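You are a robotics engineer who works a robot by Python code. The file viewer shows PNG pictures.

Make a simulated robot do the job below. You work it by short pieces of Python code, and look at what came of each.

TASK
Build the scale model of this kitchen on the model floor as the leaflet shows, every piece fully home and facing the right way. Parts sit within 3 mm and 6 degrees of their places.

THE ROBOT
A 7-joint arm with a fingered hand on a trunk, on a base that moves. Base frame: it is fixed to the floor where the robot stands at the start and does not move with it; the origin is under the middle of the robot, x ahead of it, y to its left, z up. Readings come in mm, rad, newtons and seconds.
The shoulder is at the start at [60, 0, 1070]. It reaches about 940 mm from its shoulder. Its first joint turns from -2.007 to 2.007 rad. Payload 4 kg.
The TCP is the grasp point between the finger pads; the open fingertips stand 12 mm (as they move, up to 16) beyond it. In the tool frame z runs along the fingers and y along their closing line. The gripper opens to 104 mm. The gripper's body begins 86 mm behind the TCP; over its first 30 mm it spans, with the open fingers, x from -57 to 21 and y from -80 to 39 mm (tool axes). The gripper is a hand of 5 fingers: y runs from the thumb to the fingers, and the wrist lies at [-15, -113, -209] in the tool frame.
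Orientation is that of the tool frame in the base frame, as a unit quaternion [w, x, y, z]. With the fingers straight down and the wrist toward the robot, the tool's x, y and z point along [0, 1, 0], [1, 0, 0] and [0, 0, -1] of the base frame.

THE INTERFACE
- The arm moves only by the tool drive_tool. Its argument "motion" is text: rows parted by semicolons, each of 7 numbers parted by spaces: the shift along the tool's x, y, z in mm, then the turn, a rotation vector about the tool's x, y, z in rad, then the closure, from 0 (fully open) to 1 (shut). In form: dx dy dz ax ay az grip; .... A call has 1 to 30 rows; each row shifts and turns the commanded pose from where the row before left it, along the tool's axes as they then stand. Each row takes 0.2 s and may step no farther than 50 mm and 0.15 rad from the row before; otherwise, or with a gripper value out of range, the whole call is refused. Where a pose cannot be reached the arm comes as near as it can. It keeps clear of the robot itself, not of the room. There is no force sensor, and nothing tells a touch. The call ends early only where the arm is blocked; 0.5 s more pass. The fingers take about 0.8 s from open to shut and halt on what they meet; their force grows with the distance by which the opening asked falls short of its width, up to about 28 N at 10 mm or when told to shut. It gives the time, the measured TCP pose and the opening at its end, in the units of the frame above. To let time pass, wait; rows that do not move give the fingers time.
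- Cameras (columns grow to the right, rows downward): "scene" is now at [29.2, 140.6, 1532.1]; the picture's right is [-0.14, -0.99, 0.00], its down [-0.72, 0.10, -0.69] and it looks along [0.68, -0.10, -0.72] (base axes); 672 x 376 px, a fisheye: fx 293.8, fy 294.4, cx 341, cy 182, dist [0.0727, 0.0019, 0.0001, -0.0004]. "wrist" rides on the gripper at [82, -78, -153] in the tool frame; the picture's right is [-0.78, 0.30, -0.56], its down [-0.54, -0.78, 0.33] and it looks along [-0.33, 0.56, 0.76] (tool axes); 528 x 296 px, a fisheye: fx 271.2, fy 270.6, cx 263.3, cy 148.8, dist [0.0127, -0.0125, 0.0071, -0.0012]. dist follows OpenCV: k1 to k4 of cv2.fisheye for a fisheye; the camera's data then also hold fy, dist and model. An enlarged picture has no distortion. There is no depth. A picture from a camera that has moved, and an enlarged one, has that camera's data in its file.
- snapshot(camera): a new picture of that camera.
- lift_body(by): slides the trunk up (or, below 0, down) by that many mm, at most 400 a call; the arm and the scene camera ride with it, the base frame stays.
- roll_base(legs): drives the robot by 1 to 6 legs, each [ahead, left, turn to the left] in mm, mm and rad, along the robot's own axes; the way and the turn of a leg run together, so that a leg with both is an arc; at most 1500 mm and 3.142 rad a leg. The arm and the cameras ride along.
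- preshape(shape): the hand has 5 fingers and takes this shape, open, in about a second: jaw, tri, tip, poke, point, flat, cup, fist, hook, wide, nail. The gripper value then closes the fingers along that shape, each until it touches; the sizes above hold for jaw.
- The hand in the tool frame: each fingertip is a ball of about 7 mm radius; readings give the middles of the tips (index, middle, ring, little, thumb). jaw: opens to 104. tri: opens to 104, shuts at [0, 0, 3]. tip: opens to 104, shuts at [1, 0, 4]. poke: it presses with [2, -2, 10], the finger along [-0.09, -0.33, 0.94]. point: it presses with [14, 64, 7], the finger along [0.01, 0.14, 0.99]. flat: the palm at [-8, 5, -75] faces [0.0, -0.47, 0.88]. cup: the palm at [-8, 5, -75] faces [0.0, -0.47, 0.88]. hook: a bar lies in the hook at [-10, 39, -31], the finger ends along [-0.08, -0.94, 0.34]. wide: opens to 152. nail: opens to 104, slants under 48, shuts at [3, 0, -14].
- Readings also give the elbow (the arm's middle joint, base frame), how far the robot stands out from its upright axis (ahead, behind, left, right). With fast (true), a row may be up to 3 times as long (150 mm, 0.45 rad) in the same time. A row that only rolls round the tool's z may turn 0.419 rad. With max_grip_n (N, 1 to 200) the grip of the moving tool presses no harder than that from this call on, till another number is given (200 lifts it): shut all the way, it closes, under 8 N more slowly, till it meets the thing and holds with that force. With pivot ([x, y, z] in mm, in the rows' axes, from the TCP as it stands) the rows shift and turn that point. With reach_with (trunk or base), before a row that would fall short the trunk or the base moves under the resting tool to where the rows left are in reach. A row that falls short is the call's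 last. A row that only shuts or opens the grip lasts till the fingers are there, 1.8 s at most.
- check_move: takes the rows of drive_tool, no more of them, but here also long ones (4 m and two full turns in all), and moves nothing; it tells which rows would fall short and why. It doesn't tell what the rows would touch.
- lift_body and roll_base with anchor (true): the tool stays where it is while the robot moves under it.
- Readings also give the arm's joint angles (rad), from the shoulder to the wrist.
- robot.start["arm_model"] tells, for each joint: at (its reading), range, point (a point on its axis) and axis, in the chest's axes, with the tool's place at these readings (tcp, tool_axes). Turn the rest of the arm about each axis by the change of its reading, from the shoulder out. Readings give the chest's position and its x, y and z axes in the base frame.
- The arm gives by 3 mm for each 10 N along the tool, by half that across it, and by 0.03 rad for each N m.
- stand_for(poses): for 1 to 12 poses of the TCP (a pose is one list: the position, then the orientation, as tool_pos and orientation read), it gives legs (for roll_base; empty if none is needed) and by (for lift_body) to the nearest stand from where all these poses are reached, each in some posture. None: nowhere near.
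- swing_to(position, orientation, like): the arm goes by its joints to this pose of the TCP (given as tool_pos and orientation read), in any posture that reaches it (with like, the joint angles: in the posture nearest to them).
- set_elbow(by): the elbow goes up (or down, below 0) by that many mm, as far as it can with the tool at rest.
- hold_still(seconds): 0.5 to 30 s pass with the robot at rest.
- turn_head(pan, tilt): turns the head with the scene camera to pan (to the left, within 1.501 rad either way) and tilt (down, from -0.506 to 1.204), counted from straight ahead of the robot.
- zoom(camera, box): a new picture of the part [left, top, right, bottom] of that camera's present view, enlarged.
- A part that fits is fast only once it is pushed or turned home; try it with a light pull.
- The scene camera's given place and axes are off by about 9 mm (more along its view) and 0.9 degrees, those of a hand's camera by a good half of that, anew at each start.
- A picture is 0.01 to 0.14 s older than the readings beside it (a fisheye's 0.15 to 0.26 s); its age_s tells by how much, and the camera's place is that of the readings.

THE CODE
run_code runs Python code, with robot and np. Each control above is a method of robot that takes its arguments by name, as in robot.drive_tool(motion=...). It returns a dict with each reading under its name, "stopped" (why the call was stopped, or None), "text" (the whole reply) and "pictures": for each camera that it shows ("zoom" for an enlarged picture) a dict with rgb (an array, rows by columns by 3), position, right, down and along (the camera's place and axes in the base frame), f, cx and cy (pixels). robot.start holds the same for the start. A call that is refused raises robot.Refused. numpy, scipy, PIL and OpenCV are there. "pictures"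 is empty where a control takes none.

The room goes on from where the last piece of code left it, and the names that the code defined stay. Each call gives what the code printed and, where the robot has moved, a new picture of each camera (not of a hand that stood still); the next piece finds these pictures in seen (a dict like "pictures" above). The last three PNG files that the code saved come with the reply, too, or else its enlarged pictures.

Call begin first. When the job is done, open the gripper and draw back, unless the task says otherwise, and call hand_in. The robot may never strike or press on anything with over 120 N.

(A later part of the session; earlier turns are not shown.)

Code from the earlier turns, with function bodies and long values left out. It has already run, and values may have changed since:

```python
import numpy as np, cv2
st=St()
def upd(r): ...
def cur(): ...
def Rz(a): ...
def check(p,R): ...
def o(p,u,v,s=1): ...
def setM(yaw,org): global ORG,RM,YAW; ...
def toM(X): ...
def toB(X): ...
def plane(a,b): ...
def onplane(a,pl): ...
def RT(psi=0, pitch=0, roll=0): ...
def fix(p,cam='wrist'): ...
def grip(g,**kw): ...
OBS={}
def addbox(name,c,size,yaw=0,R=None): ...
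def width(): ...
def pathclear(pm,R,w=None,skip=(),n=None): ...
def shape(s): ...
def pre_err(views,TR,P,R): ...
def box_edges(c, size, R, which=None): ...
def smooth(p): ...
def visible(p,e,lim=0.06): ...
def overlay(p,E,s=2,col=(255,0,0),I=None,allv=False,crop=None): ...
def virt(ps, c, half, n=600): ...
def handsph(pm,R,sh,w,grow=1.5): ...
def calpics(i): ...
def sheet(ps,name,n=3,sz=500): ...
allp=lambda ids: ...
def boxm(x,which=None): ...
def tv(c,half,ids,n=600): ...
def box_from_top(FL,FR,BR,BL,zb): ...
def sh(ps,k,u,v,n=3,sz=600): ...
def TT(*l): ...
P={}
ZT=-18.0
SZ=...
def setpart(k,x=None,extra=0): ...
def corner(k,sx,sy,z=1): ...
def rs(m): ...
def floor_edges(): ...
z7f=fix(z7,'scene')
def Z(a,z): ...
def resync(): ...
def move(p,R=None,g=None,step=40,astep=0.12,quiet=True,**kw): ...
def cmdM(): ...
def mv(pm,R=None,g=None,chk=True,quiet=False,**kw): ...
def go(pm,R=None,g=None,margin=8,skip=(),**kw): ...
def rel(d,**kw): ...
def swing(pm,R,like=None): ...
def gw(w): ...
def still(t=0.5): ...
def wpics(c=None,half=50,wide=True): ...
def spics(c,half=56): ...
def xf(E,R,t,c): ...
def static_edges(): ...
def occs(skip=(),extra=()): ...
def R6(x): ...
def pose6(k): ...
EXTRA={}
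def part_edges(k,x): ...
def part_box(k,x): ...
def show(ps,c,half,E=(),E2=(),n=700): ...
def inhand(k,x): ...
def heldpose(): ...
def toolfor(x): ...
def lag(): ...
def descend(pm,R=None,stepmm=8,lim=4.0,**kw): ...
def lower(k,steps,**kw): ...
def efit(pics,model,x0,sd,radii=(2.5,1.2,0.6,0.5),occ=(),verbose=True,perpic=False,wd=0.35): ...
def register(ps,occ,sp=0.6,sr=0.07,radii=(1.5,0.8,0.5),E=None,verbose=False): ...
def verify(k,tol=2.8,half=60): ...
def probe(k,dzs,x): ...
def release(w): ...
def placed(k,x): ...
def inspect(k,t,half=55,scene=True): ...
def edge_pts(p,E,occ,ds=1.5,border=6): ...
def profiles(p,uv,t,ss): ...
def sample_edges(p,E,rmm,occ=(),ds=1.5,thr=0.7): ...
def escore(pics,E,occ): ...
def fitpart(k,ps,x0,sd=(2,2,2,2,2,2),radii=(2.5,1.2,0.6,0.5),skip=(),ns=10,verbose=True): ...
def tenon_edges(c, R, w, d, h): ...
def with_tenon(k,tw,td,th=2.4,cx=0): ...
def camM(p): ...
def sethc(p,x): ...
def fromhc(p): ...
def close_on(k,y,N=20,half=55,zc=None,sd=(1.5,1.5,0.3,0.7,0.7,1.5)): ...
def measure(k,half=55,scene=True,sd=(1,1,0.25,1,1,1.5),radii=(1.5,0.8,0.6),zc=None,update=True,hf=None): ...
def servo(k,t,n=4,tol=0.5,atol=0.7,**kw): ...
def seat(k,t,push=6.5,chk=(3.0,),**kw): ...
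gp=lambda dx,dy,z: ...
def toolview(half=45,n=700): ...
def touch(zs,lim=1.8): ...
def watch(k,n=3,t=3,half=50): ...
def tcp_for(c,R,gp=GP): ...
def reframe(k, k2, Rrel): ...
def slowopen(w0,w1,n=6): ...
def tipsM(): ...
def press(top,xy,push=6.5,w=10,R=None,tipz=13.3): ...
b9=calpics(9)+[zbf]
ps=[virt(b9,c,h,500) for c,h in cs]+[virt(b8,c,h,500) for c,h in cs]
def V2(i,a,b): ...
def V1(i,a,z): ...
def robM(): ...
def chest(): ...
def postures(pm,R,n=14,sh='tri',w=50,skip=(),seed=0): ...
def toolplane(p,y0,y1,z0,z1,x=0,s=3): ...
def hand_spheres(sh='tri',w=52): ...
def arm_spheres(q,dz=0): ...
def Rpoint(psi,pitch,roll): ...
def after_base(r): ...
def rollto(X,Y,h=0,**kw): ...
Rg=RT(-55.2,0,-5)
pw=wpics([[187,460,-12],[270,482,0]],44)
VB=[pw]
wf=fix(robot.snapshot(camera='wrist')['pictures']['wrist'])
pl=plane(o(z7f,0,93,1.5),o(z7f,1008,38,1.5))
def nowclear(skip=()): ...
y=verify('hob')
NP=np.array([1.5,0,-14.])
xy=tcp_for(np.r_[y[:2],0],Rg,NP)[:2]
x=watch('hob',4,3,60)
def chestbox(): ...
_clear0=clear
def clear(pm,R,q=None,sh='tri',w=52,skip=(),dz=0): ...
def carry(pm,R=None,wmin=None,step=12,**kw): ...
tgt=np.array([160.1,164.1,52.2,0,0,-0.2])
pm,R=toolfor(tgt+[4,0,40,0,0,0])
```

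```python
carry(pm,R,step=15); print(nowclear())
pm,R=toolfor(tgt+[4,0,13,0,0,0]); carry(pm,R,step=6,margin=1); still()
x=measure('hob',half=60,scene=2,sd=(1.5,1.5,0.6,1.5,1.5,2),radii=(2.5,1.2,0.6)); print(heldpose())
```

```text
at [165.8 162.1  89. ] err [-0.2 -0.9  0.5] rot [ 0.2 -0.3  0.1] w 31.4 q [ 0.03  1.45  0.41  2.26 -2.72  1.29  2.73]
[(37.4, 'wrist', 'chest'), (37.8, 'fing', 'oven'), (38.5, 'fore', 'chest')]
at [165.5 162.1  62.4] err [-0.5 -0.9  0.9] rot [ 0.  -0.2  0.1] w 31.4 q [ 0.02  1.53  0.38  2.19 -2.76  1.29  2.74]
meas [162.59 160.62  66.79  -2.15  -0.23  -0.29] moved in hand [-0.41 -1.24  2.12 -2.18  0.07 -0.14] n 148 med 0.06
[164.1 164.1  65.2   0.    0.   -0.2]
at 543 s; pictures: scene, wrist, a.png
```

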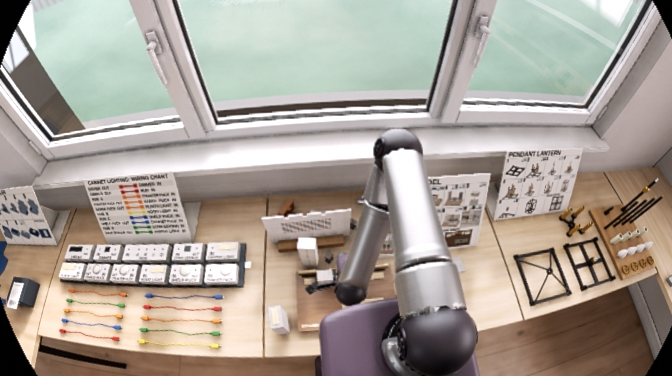

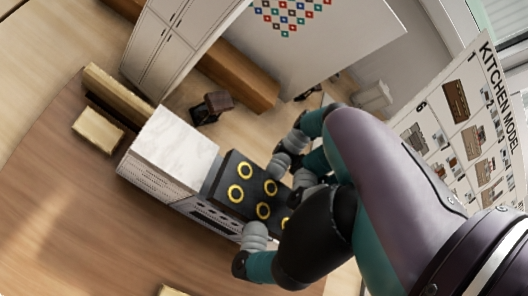

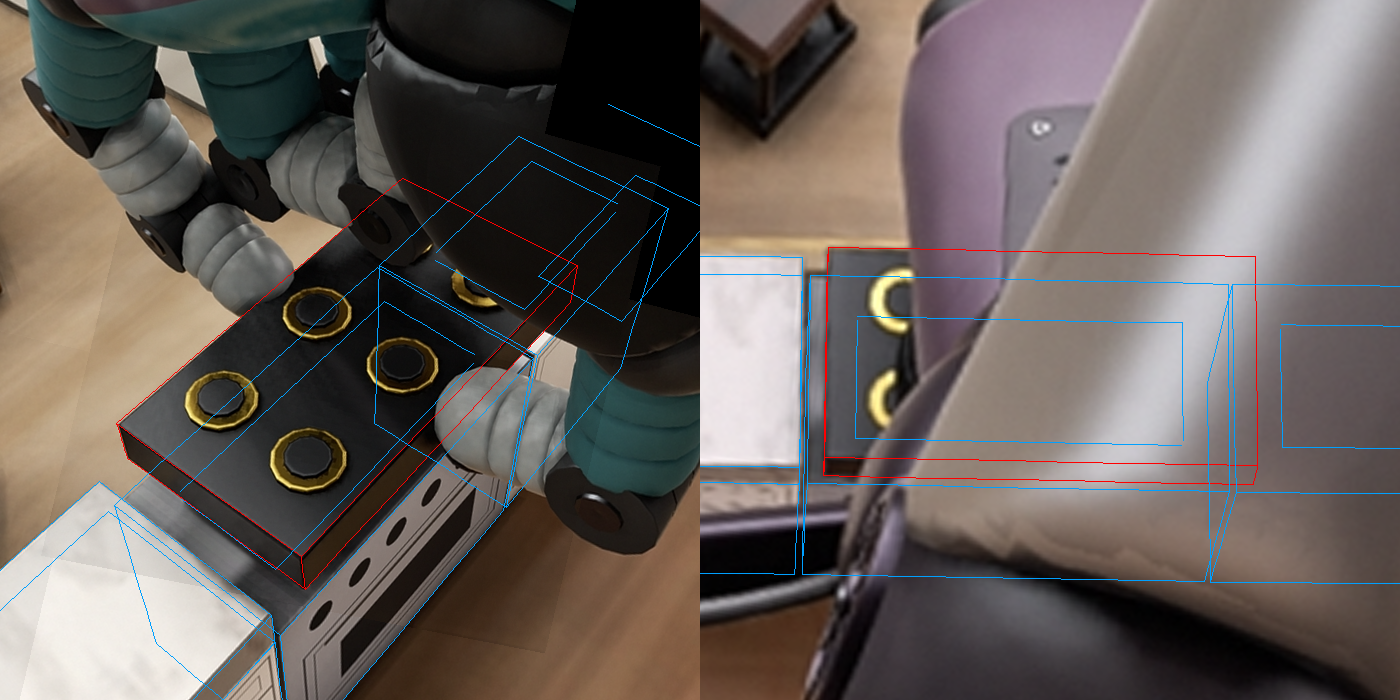

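```python
inhand('hob',x)
pm,R=toolfor(tgt+[2.5,0,7,0,0,0]); mv(pm,R,step=3,astep=0.02)
x=servo('hob',tgt+[0.7,0,6.5,0,0,0],tol=0.6,atol=1.2,half=60)
for z in (3.5,1):
    rel([0,0,z-(heldpose()[2]-tgt[2])],step=2,quiet=True,chk=False); still(); x=measure('hob',half=60,sd=(1,1,0.5,1.5,1.5,1.5)); print(x-tgt,lag(),width())
```

```text
at [166.9 165.9  55.1] err [ 0.9 -0.8  1.1] rot [-0.1 -0.2 -0. ] w 31.4 q [ 0.01  1.57  0.36  2.17 -2.79  1.33  2.76]
meas [161.97 163.83  58.8   -0.01  -0.17  -0.3 ] moved in hand [ 0.12  0.09 -0.13  0.1  -0.18 -0.05] n 111 med 0.04
   err [ 1.17 -0.27  0.1  -0.01 -0.17 -0.1 ] lag [ 1.3  -0.99  0.08]
meas [161.98 163.81  58.3   -0.11   0.14  -0.22] moved in hand [ 0.09  0.05  0.01 -0.01 -0.2   0.06] n 108 med 0.03
   err [ 1.18 -0.29 -0.4  -0.11  0.14 -0.02] lag [ 1.57 -1.65 -0.71]
meas [160.11 163.69  58.3    0.07   0.44  -0.32] moved in hand [-0.05  0.07 -0.23  0.15  0.29 -0.04] n 109 med 0.03
   err [-0.69 -0.41 -0.4   0.07  0.44 -0.12] lag [ 0.52 -1.89  0.  ]
meas [160.83 164.9   58.3    0.5   -0.11  -0.26] moved in hand [ 0.11  0.19 -0.27  0.09 -0.01  0.07] n 111 med 0.02
   err [ 0.03  0.8  -0.4   0.5  -0.11 -0.06] lag [ 1.58 -0.93 -0.79]
meas [161.12 165.17  55.95   0.69  -0.02  -0.11] moved in hand [ 0.07  0.16 -0.23  0.15  0.09  0.11] n 80 med 0.01
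[ 1.02  1.07  3.75  0.69 -0.02  0.09] [ 2.   -0.52  0.47] 31.4
meas [160.83 165.07  52.74   0.9    0.08  -0.09] moved in hand [ 0.17  0.14 -0.18  0.2   0.06  0.06] n 65 med 0.01
[0.73 0.97 0.54 0.9  0.08 0.11] [ 1.   -0.77  0.27] 31.4
at 550 s; pictures: scene, wrist, a.png
```

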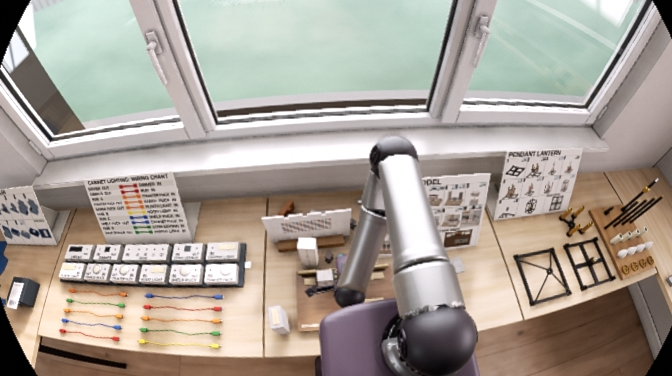

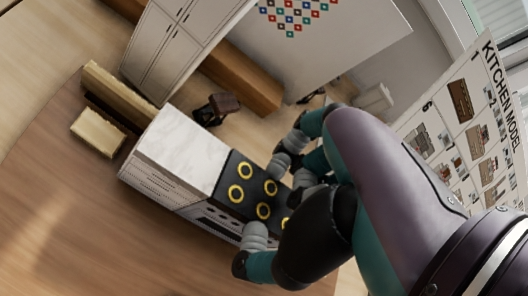

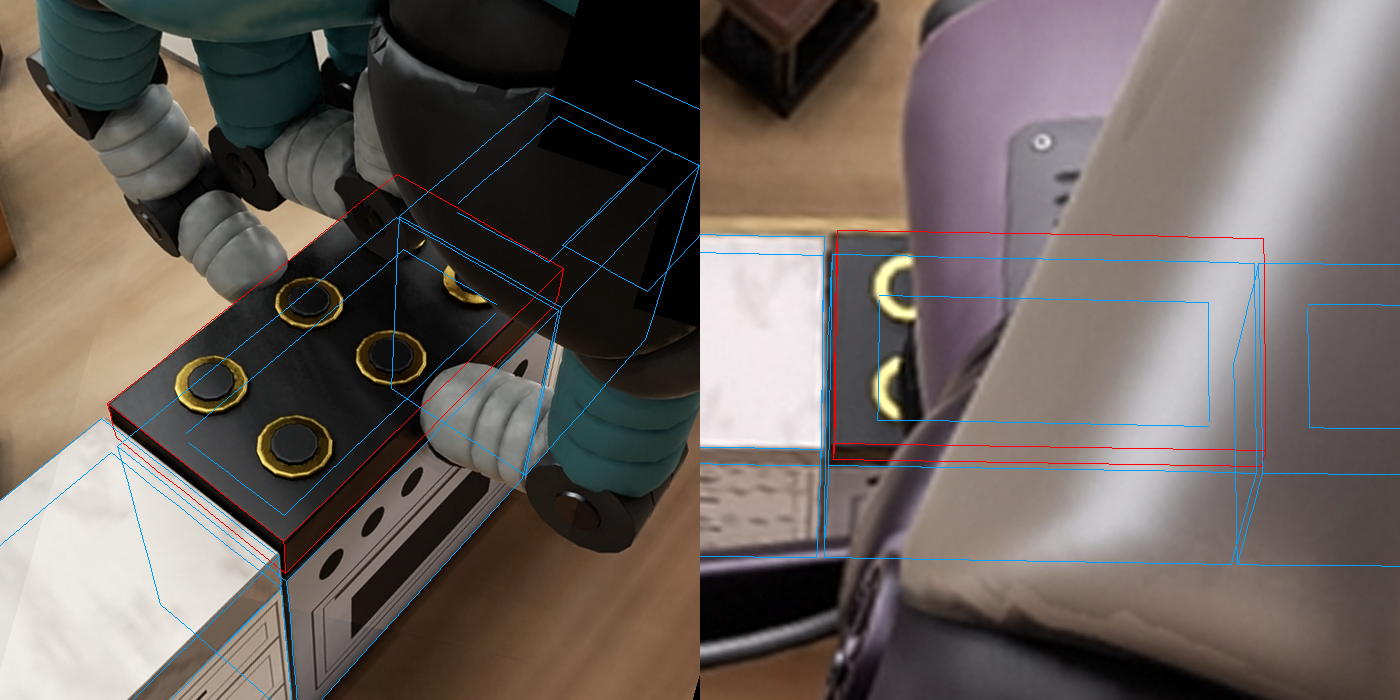

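```python
slowopen(32,46,3); rel([0,0,45],step=8); st.hold=None
setpart('hob',np.r_[tgt[:3],tgt[5],SZ['hob']])
shape('tri'); grip(gw(8)); mv([160.1,164.1,98],RT(0))
press(61.1,tgt[:2],w=8,push=7)
rel([0,0,20],g=gw(50)); still(); x=inspect('hob',tgt,half=60); placed('hob',tgt); EXTRA.pop('oven')
```

```text
at [165.  167.   94.8] err [ 2.3 -0.5  1. ] rot [ 0.2 -0.3 -0.1] w 46.0 q [ 0.02  1.46  0.41  2.26 -2.73  1.34  2.74]
at [159.9 162.8  97.8] err [-0.2 -1.3 -0.2] rot [-0.1 -0.2  0.1] w 7.7 q [ 0.11  1.45  0.41  2.29 -2.83  1.28  2.75]
press: free lag -0.5 (top, lag) [[61.6, 1.5], [61.3, 3.7], [61.2, 7.1]]
at [161.2 164.4 107.4] err [1.1 0.3 1. ] rot [ 0.  -0.3  0.1] w 47.0 q [ 0.07  1.42  0.39  2.29 -2.82  1.26  2.79]
fit hob [159.27 164.14  52.62  -2.16  -1.92  -0.97] n 295 med 0.06 score 3.79
   off [-0.83  0.04  0.42 -2.16 -1.92 -0.77]
at 565 s; pictures: scene, wrist, a.png
```

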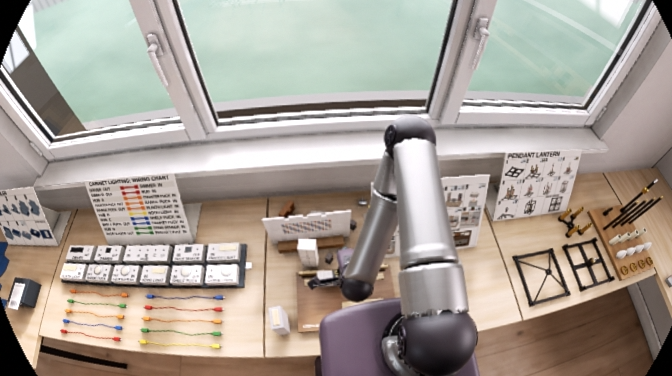

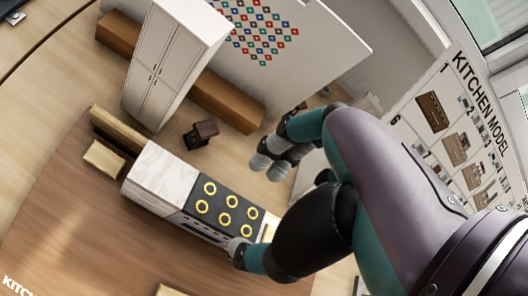

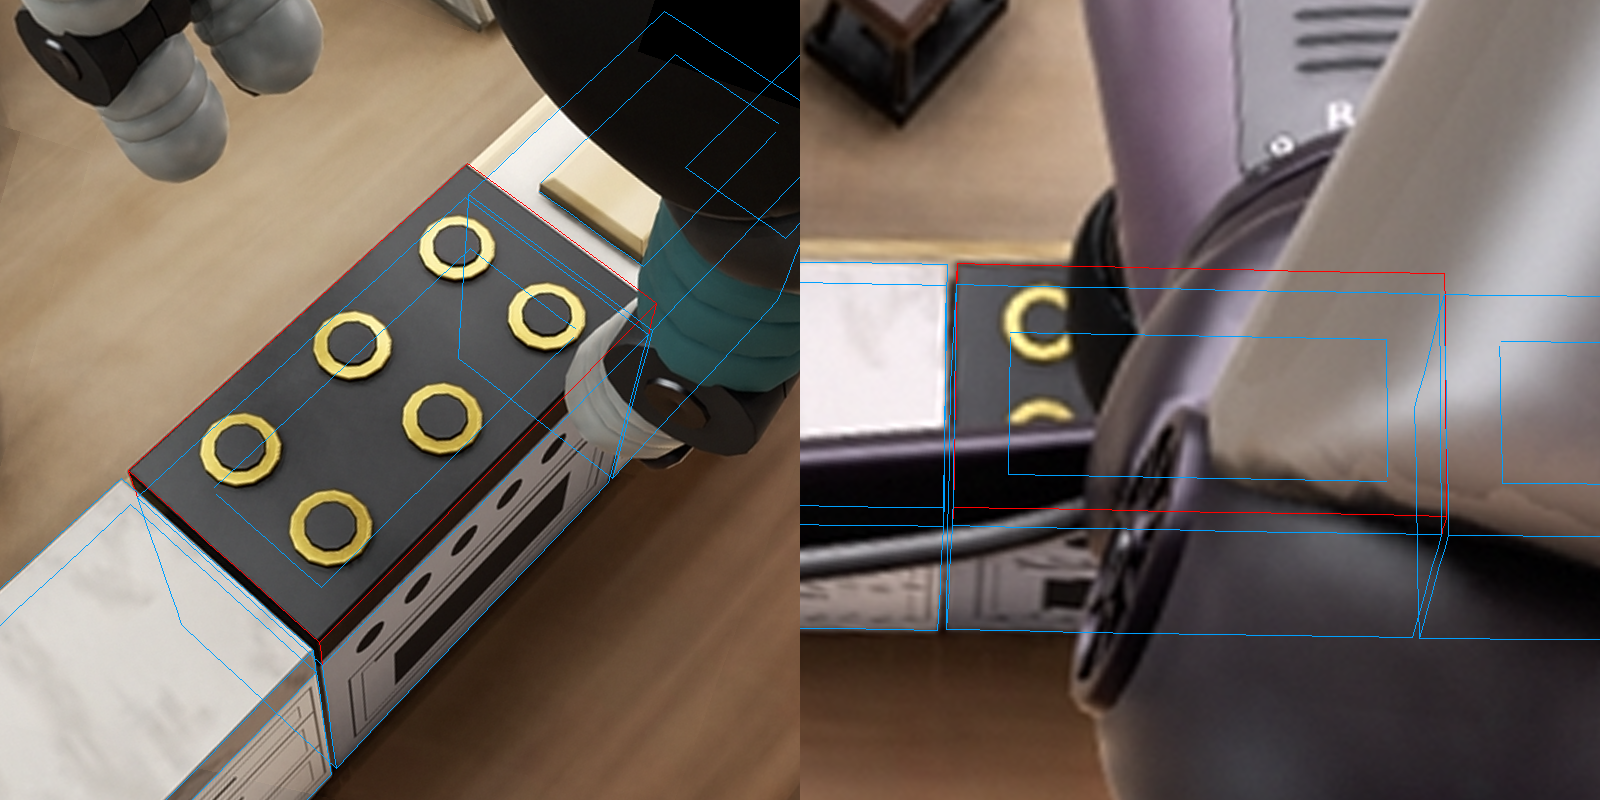

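```python
go([175,260,200],RT(-30,0,-5)); shape('tip'); grip(gw(40))
go([215,410,200],RT(-25,0,-20))
R=RT(-15,-3,-28); go([265,465,90],R,step=20); still(); print(nowclear())
pw=wpics([[270,482,0],[352,479,20]],44); VB.append(pw)
ps=[virt(VB[0],[270,482,0],30),virt(pw,[270,482,0],30),virt(b9,[270,482,0],30),virt(VB[0],[352,482,15],50),virt(pw,[352,482,15],50),virt(b9,[352,482,15],50)]
sheet(ps,'a.png',3,600)
```

```text
at [177.1 258.3 199.5] err [ 2.1 -1.7 -0.5] rot [-0.1  0.1 -0.1] w 48.9 q [ 0.18  1.12  0.72  2.14 -2.03  1.18  2.55]
at [217.3 406.9 200.6] err [ 2.3 -3.1  0.6] rot [-0.3 -0.   0. ] w 38.9 q [ 0.14  1.17  0.64  1.63 -1.78  1.11  1.84]
Traceback (most recent call last):
  File "code96", line 4, in <module>
    R=RT(-15,-3,-28); go([265,465,90],R,step=20); still(); print(nowclear())
                      ~~^^^^^^^^^^^^^^^^^^^^^^^^
RuntimeError: too close: [(-2.7, 'palm', 'sill'), (7.9, 'curl', 'sill'), (8.1, 'fing', 'sill'), (17.5, 'curl', 'leaflet')]
at 571 s; pictures: scene, wrist
```

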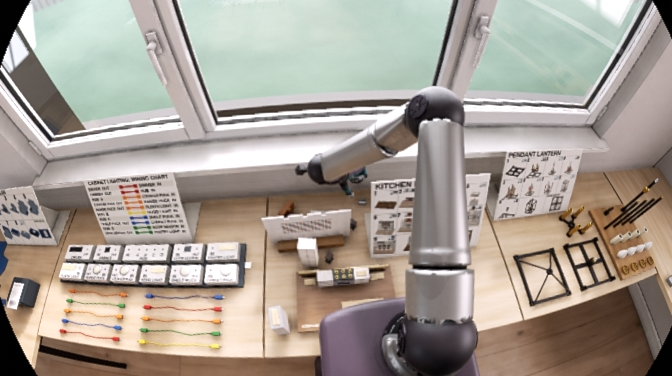

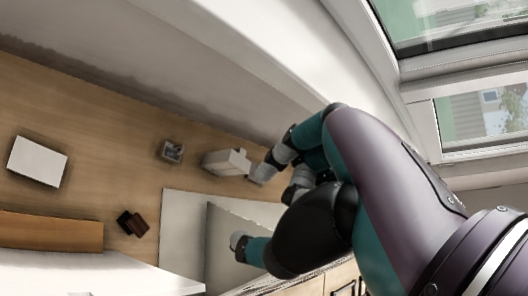

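```python
R=RT(-15,-3,-28); go([232,436,90],R,step=20); go([258,465,60],R,step=15); still(); print(nowclear())
pw=wpics([[270,482,0],[352,479,20]],44); VB.append(pw)
ps=[virt(VB[0],[270,482,0],30),virt(pw,[270,482,0],30),virt(b9,[270,482,0],30),virt(VB[0],[352,482,15],50),virt(pw,[352,482,15],50),virt(b9,[352,482,15],50)]
sheet(ps,'a.png',3,600)
```

```text
at [233.6 435.   92.2] err [ 1.6 -1.   2.2] rot [ 0.1 -0.   0.1] w 38.9 q [ 0.07  1.45  0.51  1.36 -1.91  1.02  1.67]
at [260.  465.1  60.9] err [2.  0.1 0.9] rot [0.  0.  0.3] w 38.9 q [ 0.09  1.57  0.5   1.18 -1.93  0.96  1.58]
[(16.6, 'palm', 'sill'), (29.2, 'fing', 'tap'), (33.1, 'curl', 'sill')]
at 574 s; pictures: scene, wrist, a.png
```

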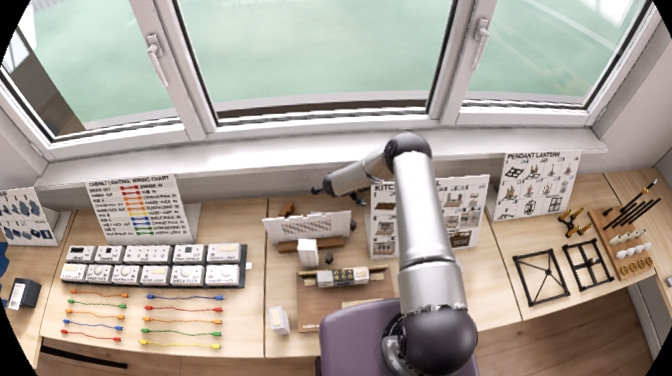

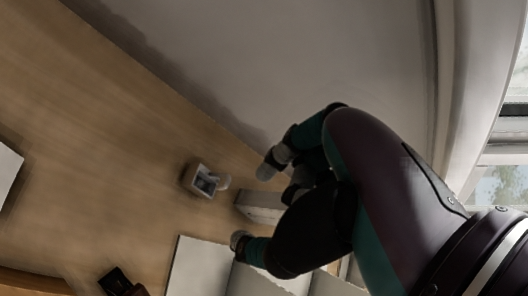

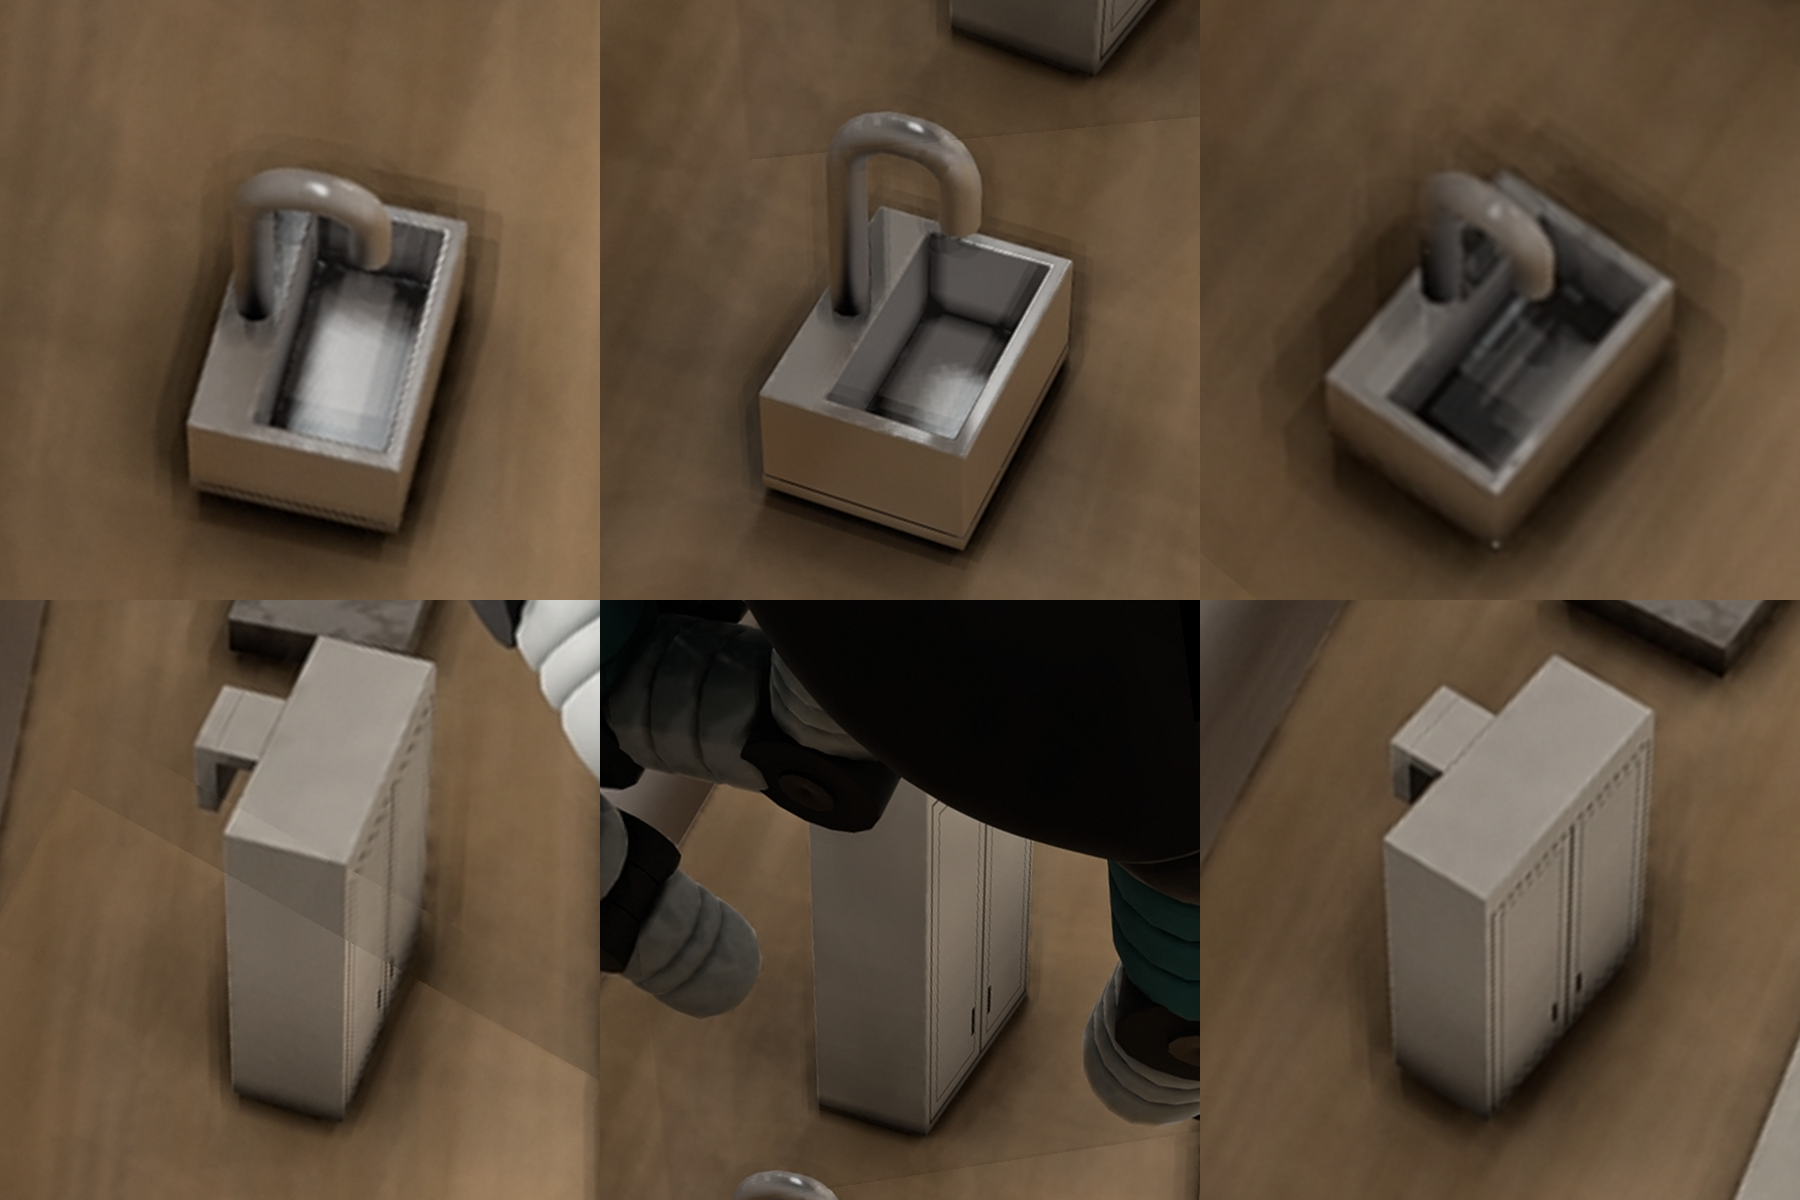

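```python
sk=[TT((0,399,473),(1,963,459),(2,1495,494)),TT((0,466,224),(1,1073,260),(2,1674,283)),TT((1,883,208),(2,1505,171)),TT((0,187,423),(1,759,396),(2,1326,378))]
x=box_from_top(*sk,ZT); print(x, 'tap top',TT((0,305,172),(1,895,115)),'stem',TT((0,252,305),(1,849,305)))
x=efit([VB[0][-1],VB[1][-2]],lambda x:boxm(x,['t','v']),x,[1,1,0,1,1,1,1],radii=(1,0.6,0.5)); SK=x
ub=[TT((3,346,865),(5,1487,901)),TT((3,434,663),(5,1654,713)),TT((3,318,638),(5,1556,656)),TT((3,224,833),(5,1385,838))]
print(box_from_top(*ub,ZT)); 
UB=efit(VB[0]+VB[1],lambda x:boxm(x,['t','v']),[352,478,ZT,-14,46,20,67.2],[2,2,0,1,0.3,0.3,1],radii=(2,1,0.6,0.5))
top=ZT+UB[6]; loc=lambda X:(X-UB[:3])@Rz(UB[3])
print('hook',[loc(Z(sh(ps,3,*a),top)).round(1) for a in [(195,742),(224,685),(258,760),(288,700)]])
v=ps[3]; nrm=RM@Rz(UB[3])@[1,0,0]; pl=(toB(UB[:3]+Rz(UB[3])@[-7,0,0]),nrm)
print('hook side',[loc(toM(onplane(sh(ps,3,*a),pl))).round(1) for a in [(195,742),(198,808),(217,811),(216,764),(250,772)]])
```

```text
[266.86 479.35 -18.    -8.1   29.2   21.51  18.5 ] tap top [269.69 481.88  24.38] stem [269.66 486.96  -1.62]
fit [266.8  479.04 -18.    -8.08  29.33  21.33  18.33] n 177 med 0.08
[348.96 476.94 -18.   -14.37  44.82  19.55  73.8 ]
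fit [351.8  477.03 -18.   -14.48  46.01  19.48  70.43] n 683 med 0.12
hook [array([-5.9, 20.4, 70.4]), array([ 7.4, 20.4, 70.4]), array([-6.3,  9.9, 70.4]), array([ 7.5,  9.7, 70.4])]
hook side [array([-7. , 20. , 71.7]), array([-7. , 19.9, 56.5]), array([-7. , 16.7, 56.9]), array([-7. , 16.6, 67.9]), array([-7., 11., 68.])]
at 574 s; pictures: none, as the robot has not moved
```

```python
def sink_edges(c,R,s=None):
    s=SZ['sink'] if s is None else s
    return box_edges(c+R@[0,0,1.6],(s[0],s[1],s[2]-1.6),R)
for pp in ([VB[1][-2]],[VB[0][-1]]):
    x=efit(pp,lambda x:sink_edges(x[:3],Rz(x[3]),x[4:7]),[269.5,481,ZT,-8.1,29.6,21.6,14.5],[3,3,0,1,1,1,2],radii=(2,1,0.6,0.5))
    if pp[0] is VB[1][-2]: SK=x
SZ['sink']=tuple(SK[4:7]); EXTRA['sink']=sink_edges; setpart('sink',SK)
SZ['upA']=SZ['upB']=(46,19.8,68)
def hooked(k):
    def f(c,R):
        w,d,h=SZ[k]; E=[e for e in box_edges(c,SZ[k],R)]
        E+=box_edges(c+R@[0,d/2+8.55,h-15],(14,3.5,15),R,['tB','v','bL','bR','bB'])
        E+=box_edges(c+R@[0,d/2+5.15,h-3.5],(14,10.3,3.5),R,['tL','tR'])
        return E
    EXTRA[k]=f
hooked('upA'); hooked('upB')
x=fitpart('upB',VB[0]+VB[1],[352,477.5,ZT,0,0,-14.4],(2,2,0.3,0,0,1)); setpart('upB',[*x[:2],ZT,x[5],*SZ['upB']])
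addbox('hookB',P['upB'][:3]+Rz(x[5])@[0,15,60.5],[14,10.3,15],x[5]); addbox('tap',SK[:3]+Rz(SK[3])@[0,2,27],[4,15,26],SK[3])
sheet([overlay(ps[1],part_edges('sink',pose6('sink')),1),overlay(ps[3],part_edges('upB',pose6('upB')),1)],'a.png',2,600)
res=[]
for pi in (0,-4,-8):
    for ro in (-15,-20,-25,-30,-35,-40):
        for dx in (-4,0,4):
            R=RT(SK[3],pi,ro); pm=tcp_for(SK[:3]+Rz(SK[3])@[dx,0,10.3],R); c=clear(pm,R,None,'tip',34,skip=('sink','table')); c=[a for a in c if not(a[2]=='tap' and a[1] in('fing','thumb'))]
            res.append((c[0][0],pi,ro,dx,c[:2]))
for r_ in sorted(res,reverse=True)[:6]: print(r_)
```

```text
fit [269.7  479.79 -18.    -8.08  29.78  21.73  15.32] n 124 med 0.05
fit [269.56 480.76 -18.    -7.82  29.56  22.07  15.29] n 111 med 0.07
fit upB [353.82 477.21 -17.41   0.     0.   -14.47] n 981 med 0.20 score 1.93
(8.6, -8, -40, -4, [(8.6, 'curl', 'tap'), (16.6, 'palm', 'roomwall')])
(8.5, -4, -40, -4, [(8.5, 'curl', 'tap'), (17.0, 'wrist', 'wall')])
(6.0, -8, -35, -4, [(6.0, 'curl', 'tap'), (16.7, 'palm', 'roomwall')])
(5.9, -4, -35, -4, [(5.9, 'curl', 'tap'), (17.5, 'wrist', 'wall')])
(4.7, -8, -40, 0, [(4.7, 'curl', 'tap'), (17.2, 'palm', 'roomwall')])
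(4.6, -4, -40, 0, [(4.6, 'curl', 'tap'), (16.3, 'wrist', 'wall')])
at 574 s; pictures: a.png
```

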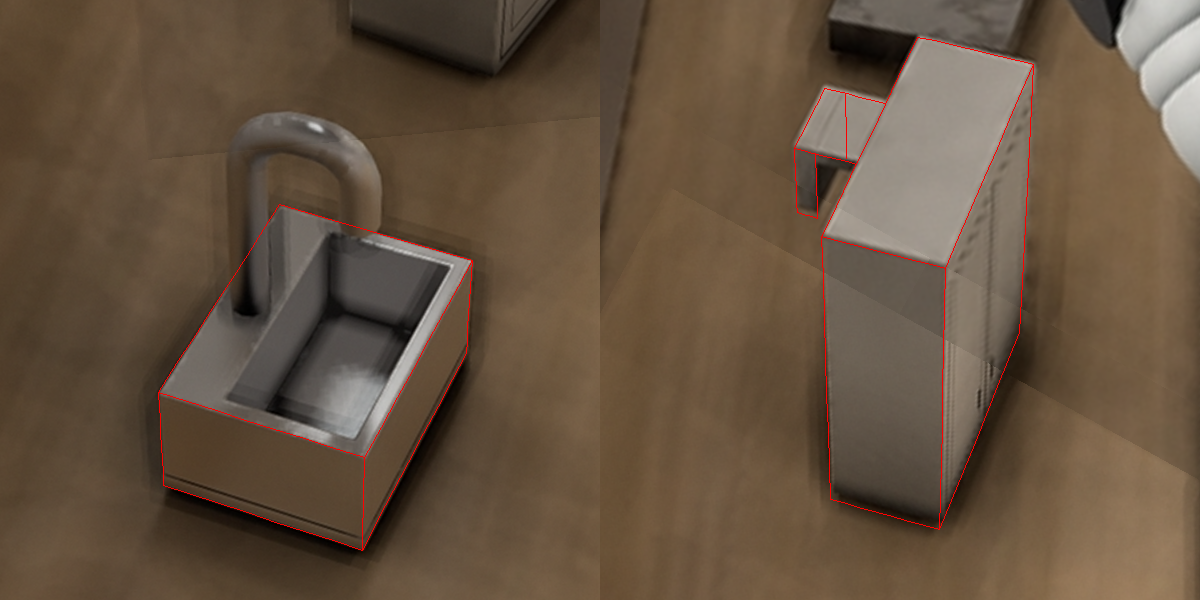

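```python
Rg=RT(SK[3],-3,-40); gpt=lambda dx,z: tcp_for(P['sink'][:3]+Rz(SK[3])@[dx,0,z],Rg)
grip(gw(36))
go(gpt(-28,48),Rg,step=12,margin=5); print(nowclear())
go(gpt(-22,30),Rg,step=8,margin=2); y=verify('sink',half=44); print(nowclear())
print(pathclear(gpt(-5,11.3),Rg,skip=('table',)))
verify.I.save('a.png')
```

```text
at [240.6 483.8  34. ] err [ 0.8 -0.4  1. ] rot [-0.3  0.3 -0.1] w 35.9 q [-0.07  1.71  0.45  0.93 -1.9   1.03  1.37]
[(17.4, 'fing', 'roomwall'), (18.1, 'palm', 'roomwall'), (22.7, 'fing', 'tap')]
at [247.5 482.9  16.8] err [ 1.7 -0.5  1.8] rot [-0.3  0.3 -0.1] w 35.9 q [-0.07  1.76  0.44  0.88 -1.91  1.01  1.37]
fit sink [269.48 480.42 -19.03   0.     0.    -8.43] n 111 med 0.05 score 2.60
[(13.7, 'fing', 'sink'), (15.9, 'fing', 'tap'), (16.6, 'thumb', 'sink')]
[(6.8, 'fing', 'sink'), (6.8, 'thumb', 'sink'), (8.9, 'fing', 'tap'), (9.7, 'curl', 'tap')]
at 578 s; pictures: scene, wrist, a.png
```

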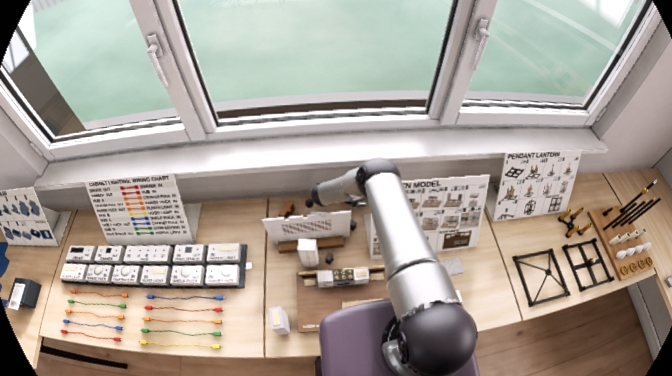

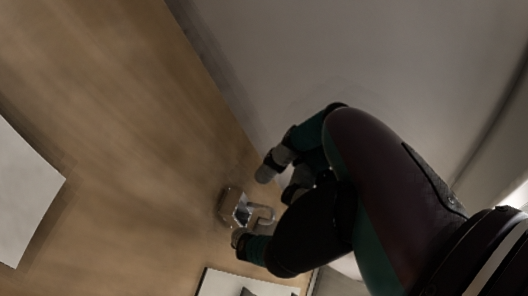

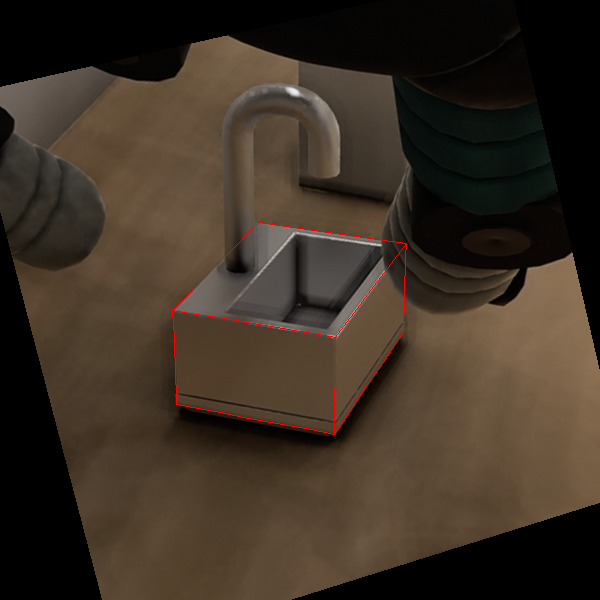

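```python
descend(gpt(-5,10.3)-[1,-0.4,0.3],stepmm=7); print(tipsM()[[0,4]]-P['sink'][:3],nowclear(('table','sink')))
y[2]=ZT; xd=close_on('sink',y,N=8,half=44); OBS.pop('tap')
rel([0,0,11],step=4); x=watch('sink',3,3,44); sheet([close_on.I,watch.I],'a.png',2,600); print(tipsM()[[0,4]]-x[:3])
```

```text
down at [262.23 481.33  -2.77] lag [ 0.58 -0.02  2.21]
[[ -0.93  25.25  11.07]
 [ -8.67 -24.24  14.48]] [(9.2, 'fing', 'tap'), (10.3, 'curl', 'tap'), (11.6, 'fore', 'wall')]
w 17.4 [[1.4, 14.8, 3.7], [-7.6, -4.1, -54.1], [-24.5, -7.3, -62.4], [-35.6, -7.1, -67.9], [1.5, -18.4, 2.6]]
fit sink [269.89 478.24 -19.01  -0.49   0.17  -7.75] n 68 med 0.03 score 2.67
at [263.  482.7   7.1] err [1.3 1.3 1.1] rot [-0.2  0.2 -0.1] w 17.7 q [-0.06  1.77  0.41  0.88 -1.91  0.98  1.39]
fit sink [269.35 480.66  -7.42   1.37   1.7   -8.42] n 74 med 0.03 score 2.50
  w 19.7 [[-0.5, 14.8, 3.4], [-7.9, -2.9, -55.3], [0.8, -17.5, 3.0]]
fit sink [269.33 480.67  -7.42   1.45   1.72  -8.43] n 74 med 0.04 score 2.49
  w 19.7 [[-0.5, 14.8, 3.4], [-7.9, -2.9, -55.3], [0.8, -17.5, 3.0]]
fit sink [269.79 480.88  -7.36   0.79   1.53  -7.43] n 72 med 0.04 score 2.49
  w 19.2 [[0.2, 16.3, 4.7], [-7.9, -2.9, -55.3], [-0.3, -17.4, 3.1]]
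[[ -1.68  17.29   9.83]
 [ -7.11 -15.83  13.3 ]]
at 593 s; pictures: scene, wrist, a.png
```

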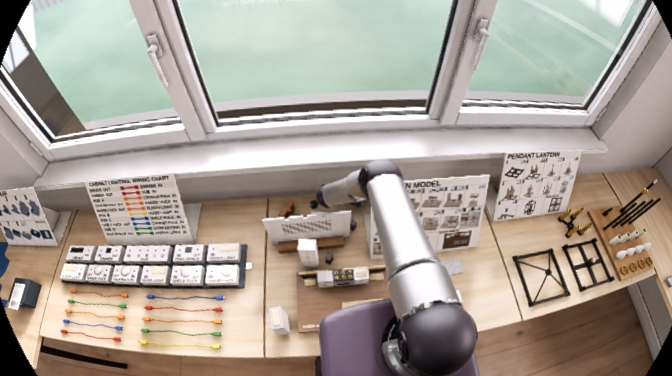

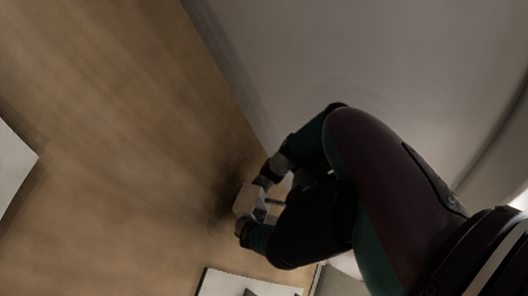

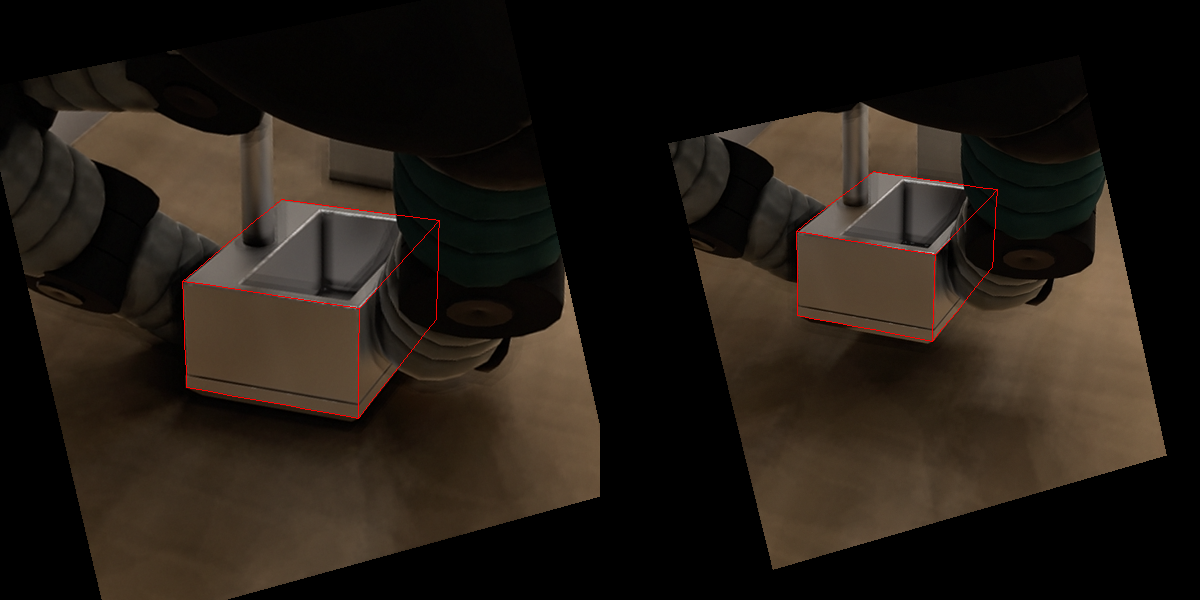

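```python
inhand('sink',x)
carry([245,462,35],margin=5,step=8); carry([225,432,100],margin=5); carry([215,410,200],step=15); carry([225,230,205],step=18)
pm,R=toolfor(np.array([480,150,170,0,0,30.])); print(pathclear(pm,R)); carry(pm,R,step=20); print(nowclear())
pm,R=toolfor(np.array([660,110,70,0,0,86.])); print(pathclear(pm,R),check(toB(pm),R))
```

```text
at [246.2 461.1  36.8] err [ 1.2 -0.9  1.8] rot [-0.2 -0.2 -0. ] w 19.2 q [-0.07  1.67  0.41  1.04 -1.91  1.03  1.46]
at [227.4 431.9 100. ] err [ 2.4 -0.1  0. ] rot [-0.1 -0.4 -0. ] w 19.2 q [-0.07  1.45  0.43  1.33 -1.87  1.11  1.53]
at [217.4 410.  199.1] err [ 2.4 -0.  -0.9] rot [-0.3 -0.3 -0.1] w 19.2 q [-0.03  1.2   0.51  1.57 -1.79  1.19  1.5 ]
at [226.8 231.  205.5] err [1.8 1.  0.5] rot [-0.1 -0.4 -0.2] w 19.2 q [-0.07  1.1   0.55  2.12 -1.84  1.34  1.99]
[(-36.2, 'wrist', 'chest'), (-23.4, 'fore', 'chest'), (45.1, 'cam', 'chest'), (87.6, 'palm', 'chest')]
Traceback (most recent call last):
  File "code102", line 4, in <module>
    pm,R=toolfor(np.array([480,150,170,0,0,30.])); print(pathclear(pm,R)); carry(pm,R,step=20); print(nowclear())
                                                                           ~~~~~^^^^^^^^^^^^^^
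  File "code92", line 10, in carry
    w0=width(); r=go(pm,R,step=step,astep=0.05,**kw)
                  ~~^^^^^^^^^^^^^^^^^^^^^^^^^^^^^^^^
RuntimeError: too close: [(-36.2, 'wrist', 'chest'), (-23.4, 'fore', 'chest'), (45.1, 'cam', 'chest'), (87.6, 'palm', 'chest')]
at 601 s; pictures: scene, wrist
```

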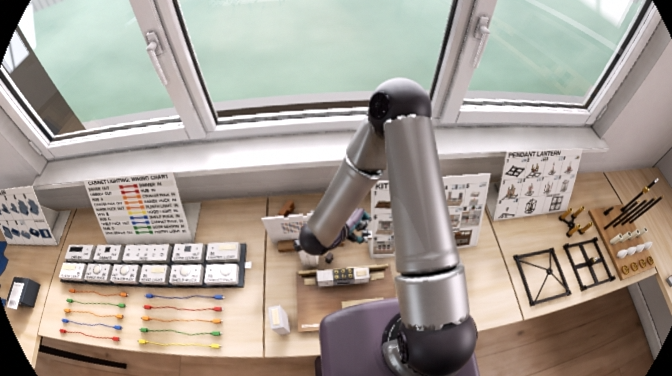

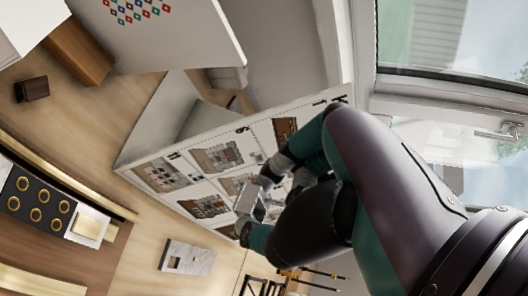

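```python
carry([450,250,205],step=20); carry([670,230,190],step=20); print(nowclear())
pm,R=toolfor(np.array([690,130,90,0,0,40.])); carry(pm,R,step=20); print(nowclear())
pm,R=toolfor(np.array([660,110,30,0,0,86.])); print(pathclear(pm,R),check(toB(pm),R))
```

```text
at [454.2 248.2 206. ] err [ 4.2 -1.8  1. ] rot [-0.2 -0.2 -0. ] w 19.2 q [ 0.39  0.99  0.2   2.2  -2.45  1.01  2.01]
at [673.  228.  191.2] err [ 3.  -2.   1.2] rot [ 0.  -0.1  0.1] w 19.2 q [ 1.36  1.2   0.61  1.91 -2.86  0.78  1.36]
[(76.8, 'fing', 'leaflet'), (89.7, 'palm', 'leaflet'), (95.8, 'curl', 'leaflet')]
Traceback (most recent call last):
  File "code103", line 3, in <module>
    pm,R=toolfor(np.array([690,130,90,0,0,40.])); carry(pm,R,step=20); print(nowclear())
                                                  ~~~~~^^^^^^^^^^^^^^
  File "code92", line 10, in carry
    w0=width(); r=go(pm,R,step=step,astep=0.05,**kw)
                  ~~^^^^^^^^^^^^^^^^^^^^^^^^^^^^^^^^
RuntimeError: not moved: would fall short: row 2, 3 (row 2: joint 1, 5 at its end (1 is at the shoulder); short by 47.0 mm and 0.279 rad; another posture of the arm reaches the last pose; with reach_with the robot looks for a place from which the rows are in reach)
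fingertips at the last pose, as now bent (base frame): [[859.0, -488.0, 836.0], [823.0, -481.0, 886.0], [828.0, -487.0, 903.0], [832.0, -490.0, 916.0], [839.0, -514.0, 839.0]]
at 607 s; pictures: scene, wrist
```

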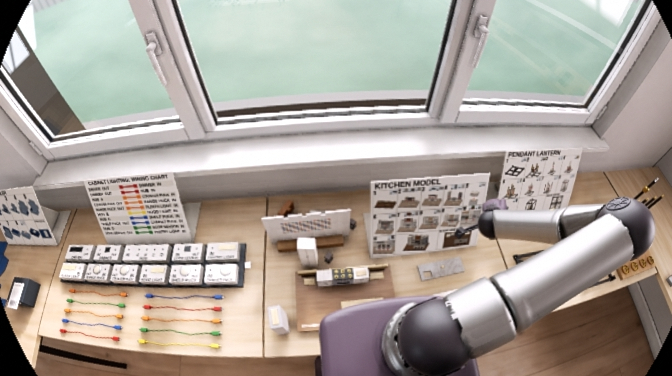

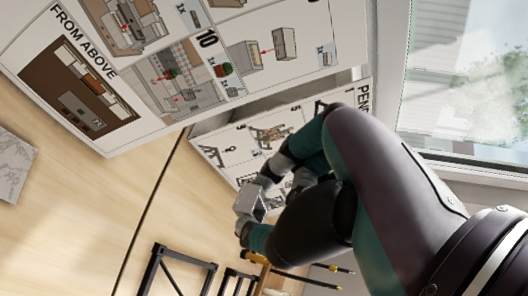

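```python
wf=fix(seen['wrist']); print([Z(o(wf,*uv),ZT).round() for uv in [(185,128),(113,295),(155,245),(20,205),(38,150)]])
addbox('lantern',[1100,200,50],[380,500,140])
for X_,Y_,ps_ in ((690,150,-8),(690,150,10),(690,150,-30),(660,100,-8),(720,170,20)):
    pm,R=toolfor(np.array([X_,Y_,-14,0,0,ps_])); print(X_,Y_,ps_,pathclear(pm,R,skip=('table',))[:2],check(toB(pm),R).split('\n')[0][:110])
```

```text
[array([791., 349., -18.]), array([790.,  75., -18.]), array([837., 166., -18.]), array([616., 145., -18.]), array([608., 202., -18.])]
690 150 -8 [(17.8, 'cam', 'island'), (44.9, 'thumb', 'itop')] would fall short: row 1, 2, 3 (row 1: joint 5 at its end (1 is at the shoulder); short by 46.0 mm and 0.0 rad;
690 150 10 [(5.9, 'cam', 'island'), (39.3, 'cam', 'stoolC')] would fall short: row 1, 2, 3 (row 1: joint 5 at its end (1 is at the shoulder); short by 52.0 mm and 0.07 rad
690 150 -30 [(38.3, 'thumb', 'itop'), (39.4, 'palm', 'leaflet')] would fall short: row 1, 2 (row 1: joint 5 at its end (1 is at the shoulder); short by 26.0 mm and 0.052 rad; 
660 100 -8 [(5.9, 'cam', 'island'), (27.7, 'thumb', 'island')] would fall short: row 1, 2, 3 (row 1: joint 5 at its end (1 is at the shoulder); short by 55.0 mm and 0.0 rad;
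720 170 20 [(16.4, 'cam', 'island'), (41.4, 'fing', 'standplate')] would fall short: row 1, 2, 3 (row 1: joint 5 at its end (1 is at the shoulder); short by 44.0 mm and 0.105 ra
at 607 s; pictures: scene, wrist
```

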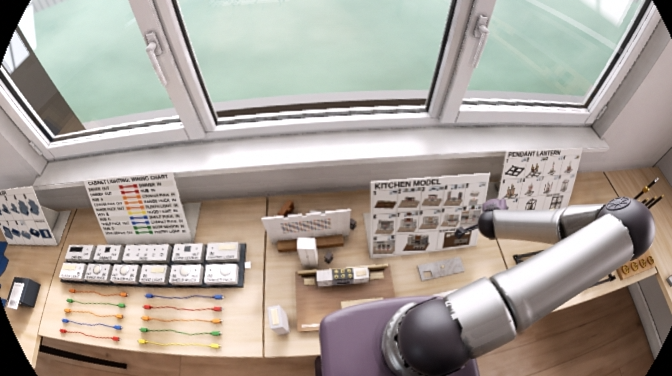

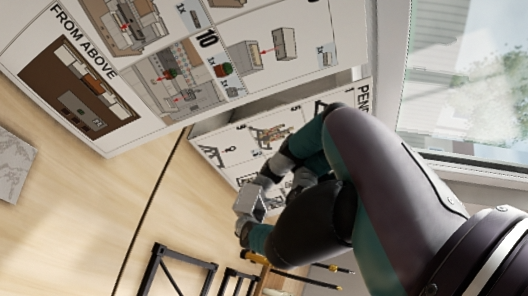

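```python
addbox('lantern',[1020,200,50],[380,500,140])
for X_,Y_,ps_ in ((690,150,-8),(720,170,20),(385,165,30),(385,165,-8)):
    pm,R=toolfor(np.array([X_,Y_,-14,0,0,ps_])); print(X_,Y_,ps_,clear(pm,R,None,'tip',20,skip=('table',))[:2])
    for a in postures(pm,R,10):
        if a[2][5]>0 and a[2][4]<0: print('    ',a)
```

```text
690 150 -8 [(17.8, 'cam', 'island'), (45.0, 'thumb', 'itop')]
720 170 20 [(16.4, 'cam', 'island'), (41.2, 'fing', 'standplate')]
     (-74.5, ('upper', 'chest'), array([ 0.11,  2.52, -1.38,  1.44, -2.85,  1.25, -2.62]), array([289.,  91., 248.]))
385 165 30 [(8.6, 'fing', 'rail'), (13.5, 'fing', 'floor')]
     (-3.3, ('upper', 'chest'), array([-0.29,  1.89, -0.26,  1.99, -2.85,  1.46,  2.68]), array([172., 207., 422.]))
     (-68.3, ('upper', 'chest'), array([-1.34,  2.25, -0.41,  1.99, -2.49,  0.99, -2.69]), array([  2., -49., 314.]))
385 165 -8 [(7.9, 'cam', 'hob'), (9.3, 'cam', 'door')]
     (18.8, ('upper', 'chest'), array([ 0.1 ,  1.72,  0.15,  1.89, -2.42,  1.33,  2.34]), array([301., 234., 482.]))
     (18.8, ('upper', 'chest'), array([-0.41,  1.71, -0.14,  1.89, -2.21,  0.95,  2.71]), array([130., 207., 483.]))
     (-0.1, ('upper', 'chest'), array([ 0.54,  1.84,  0.39,  1.89, -2.71,  1.57,  1.96]), array([441., 179., 439.]))
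     (-27.3, ('upper', 'chest'), array([-1.02,  1.91, -0.46,  1.89, -2.2 ,  0.43, -2.99]), array([-14.,  62., 418.]))
at 607 s; pictures: none, as the robot has not moved
```

```python
def after_base(r):
    hp=heldpose() if getattr(st,'hold',None) else None
    upd(r); resync(); chestbox(); print('base',robM(),'chest',toM(chest()[0]),'tcp',cmdM(),'w',width())
rollto(267,-385,0)
carry([640,110,190],step=15)
after_base(robot.lift_body(by=-170,anchor=True)); print(st.r['joint angles'])
pm,R=toolfor(np.array([680,130,90,0,0,40.])); print(pathclear(pm,R),check(toB(pm),R)[:200])
```

```text
base [ 262.73 -385.47    0.05] chest [ 265.65 -386.95  533.13] tcp [672.26  11.72 190.93] w 19.2
at [639.7 109.3 189.7] err [-0.3 -0.7 -0.3] rot [ 0.  0. -0.] w 19.2 q [ 1.11  1.24  0.64  1.73 -2.61  0.81  1.28]
base [ 262.78 -385.68    0.05] chest [ 265.07 -386.8   363.83] tcp [639.61 109.22 189.53] w 19.2
[1.145, 0.78, 0.712, 1.845, -2.124, 0.607, 1.0]
[(109.9, 'fing', 'table'), (112.8, 'thumb', 'table'), (115.6, 'fing', 'itop'), (123.7, 'fing', 'island')] every row is in reach
fingertips at the last pose, as now bent (base frame): [[855.0, -476.0, 835.0], [819.0, -469.0, 886.0], [824.0, -475.0, 903.0], [828.0, -478.0, 915.0], [835.0, -502.0, 838.0]]
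at 615 s; pictures: scene, wrist
```

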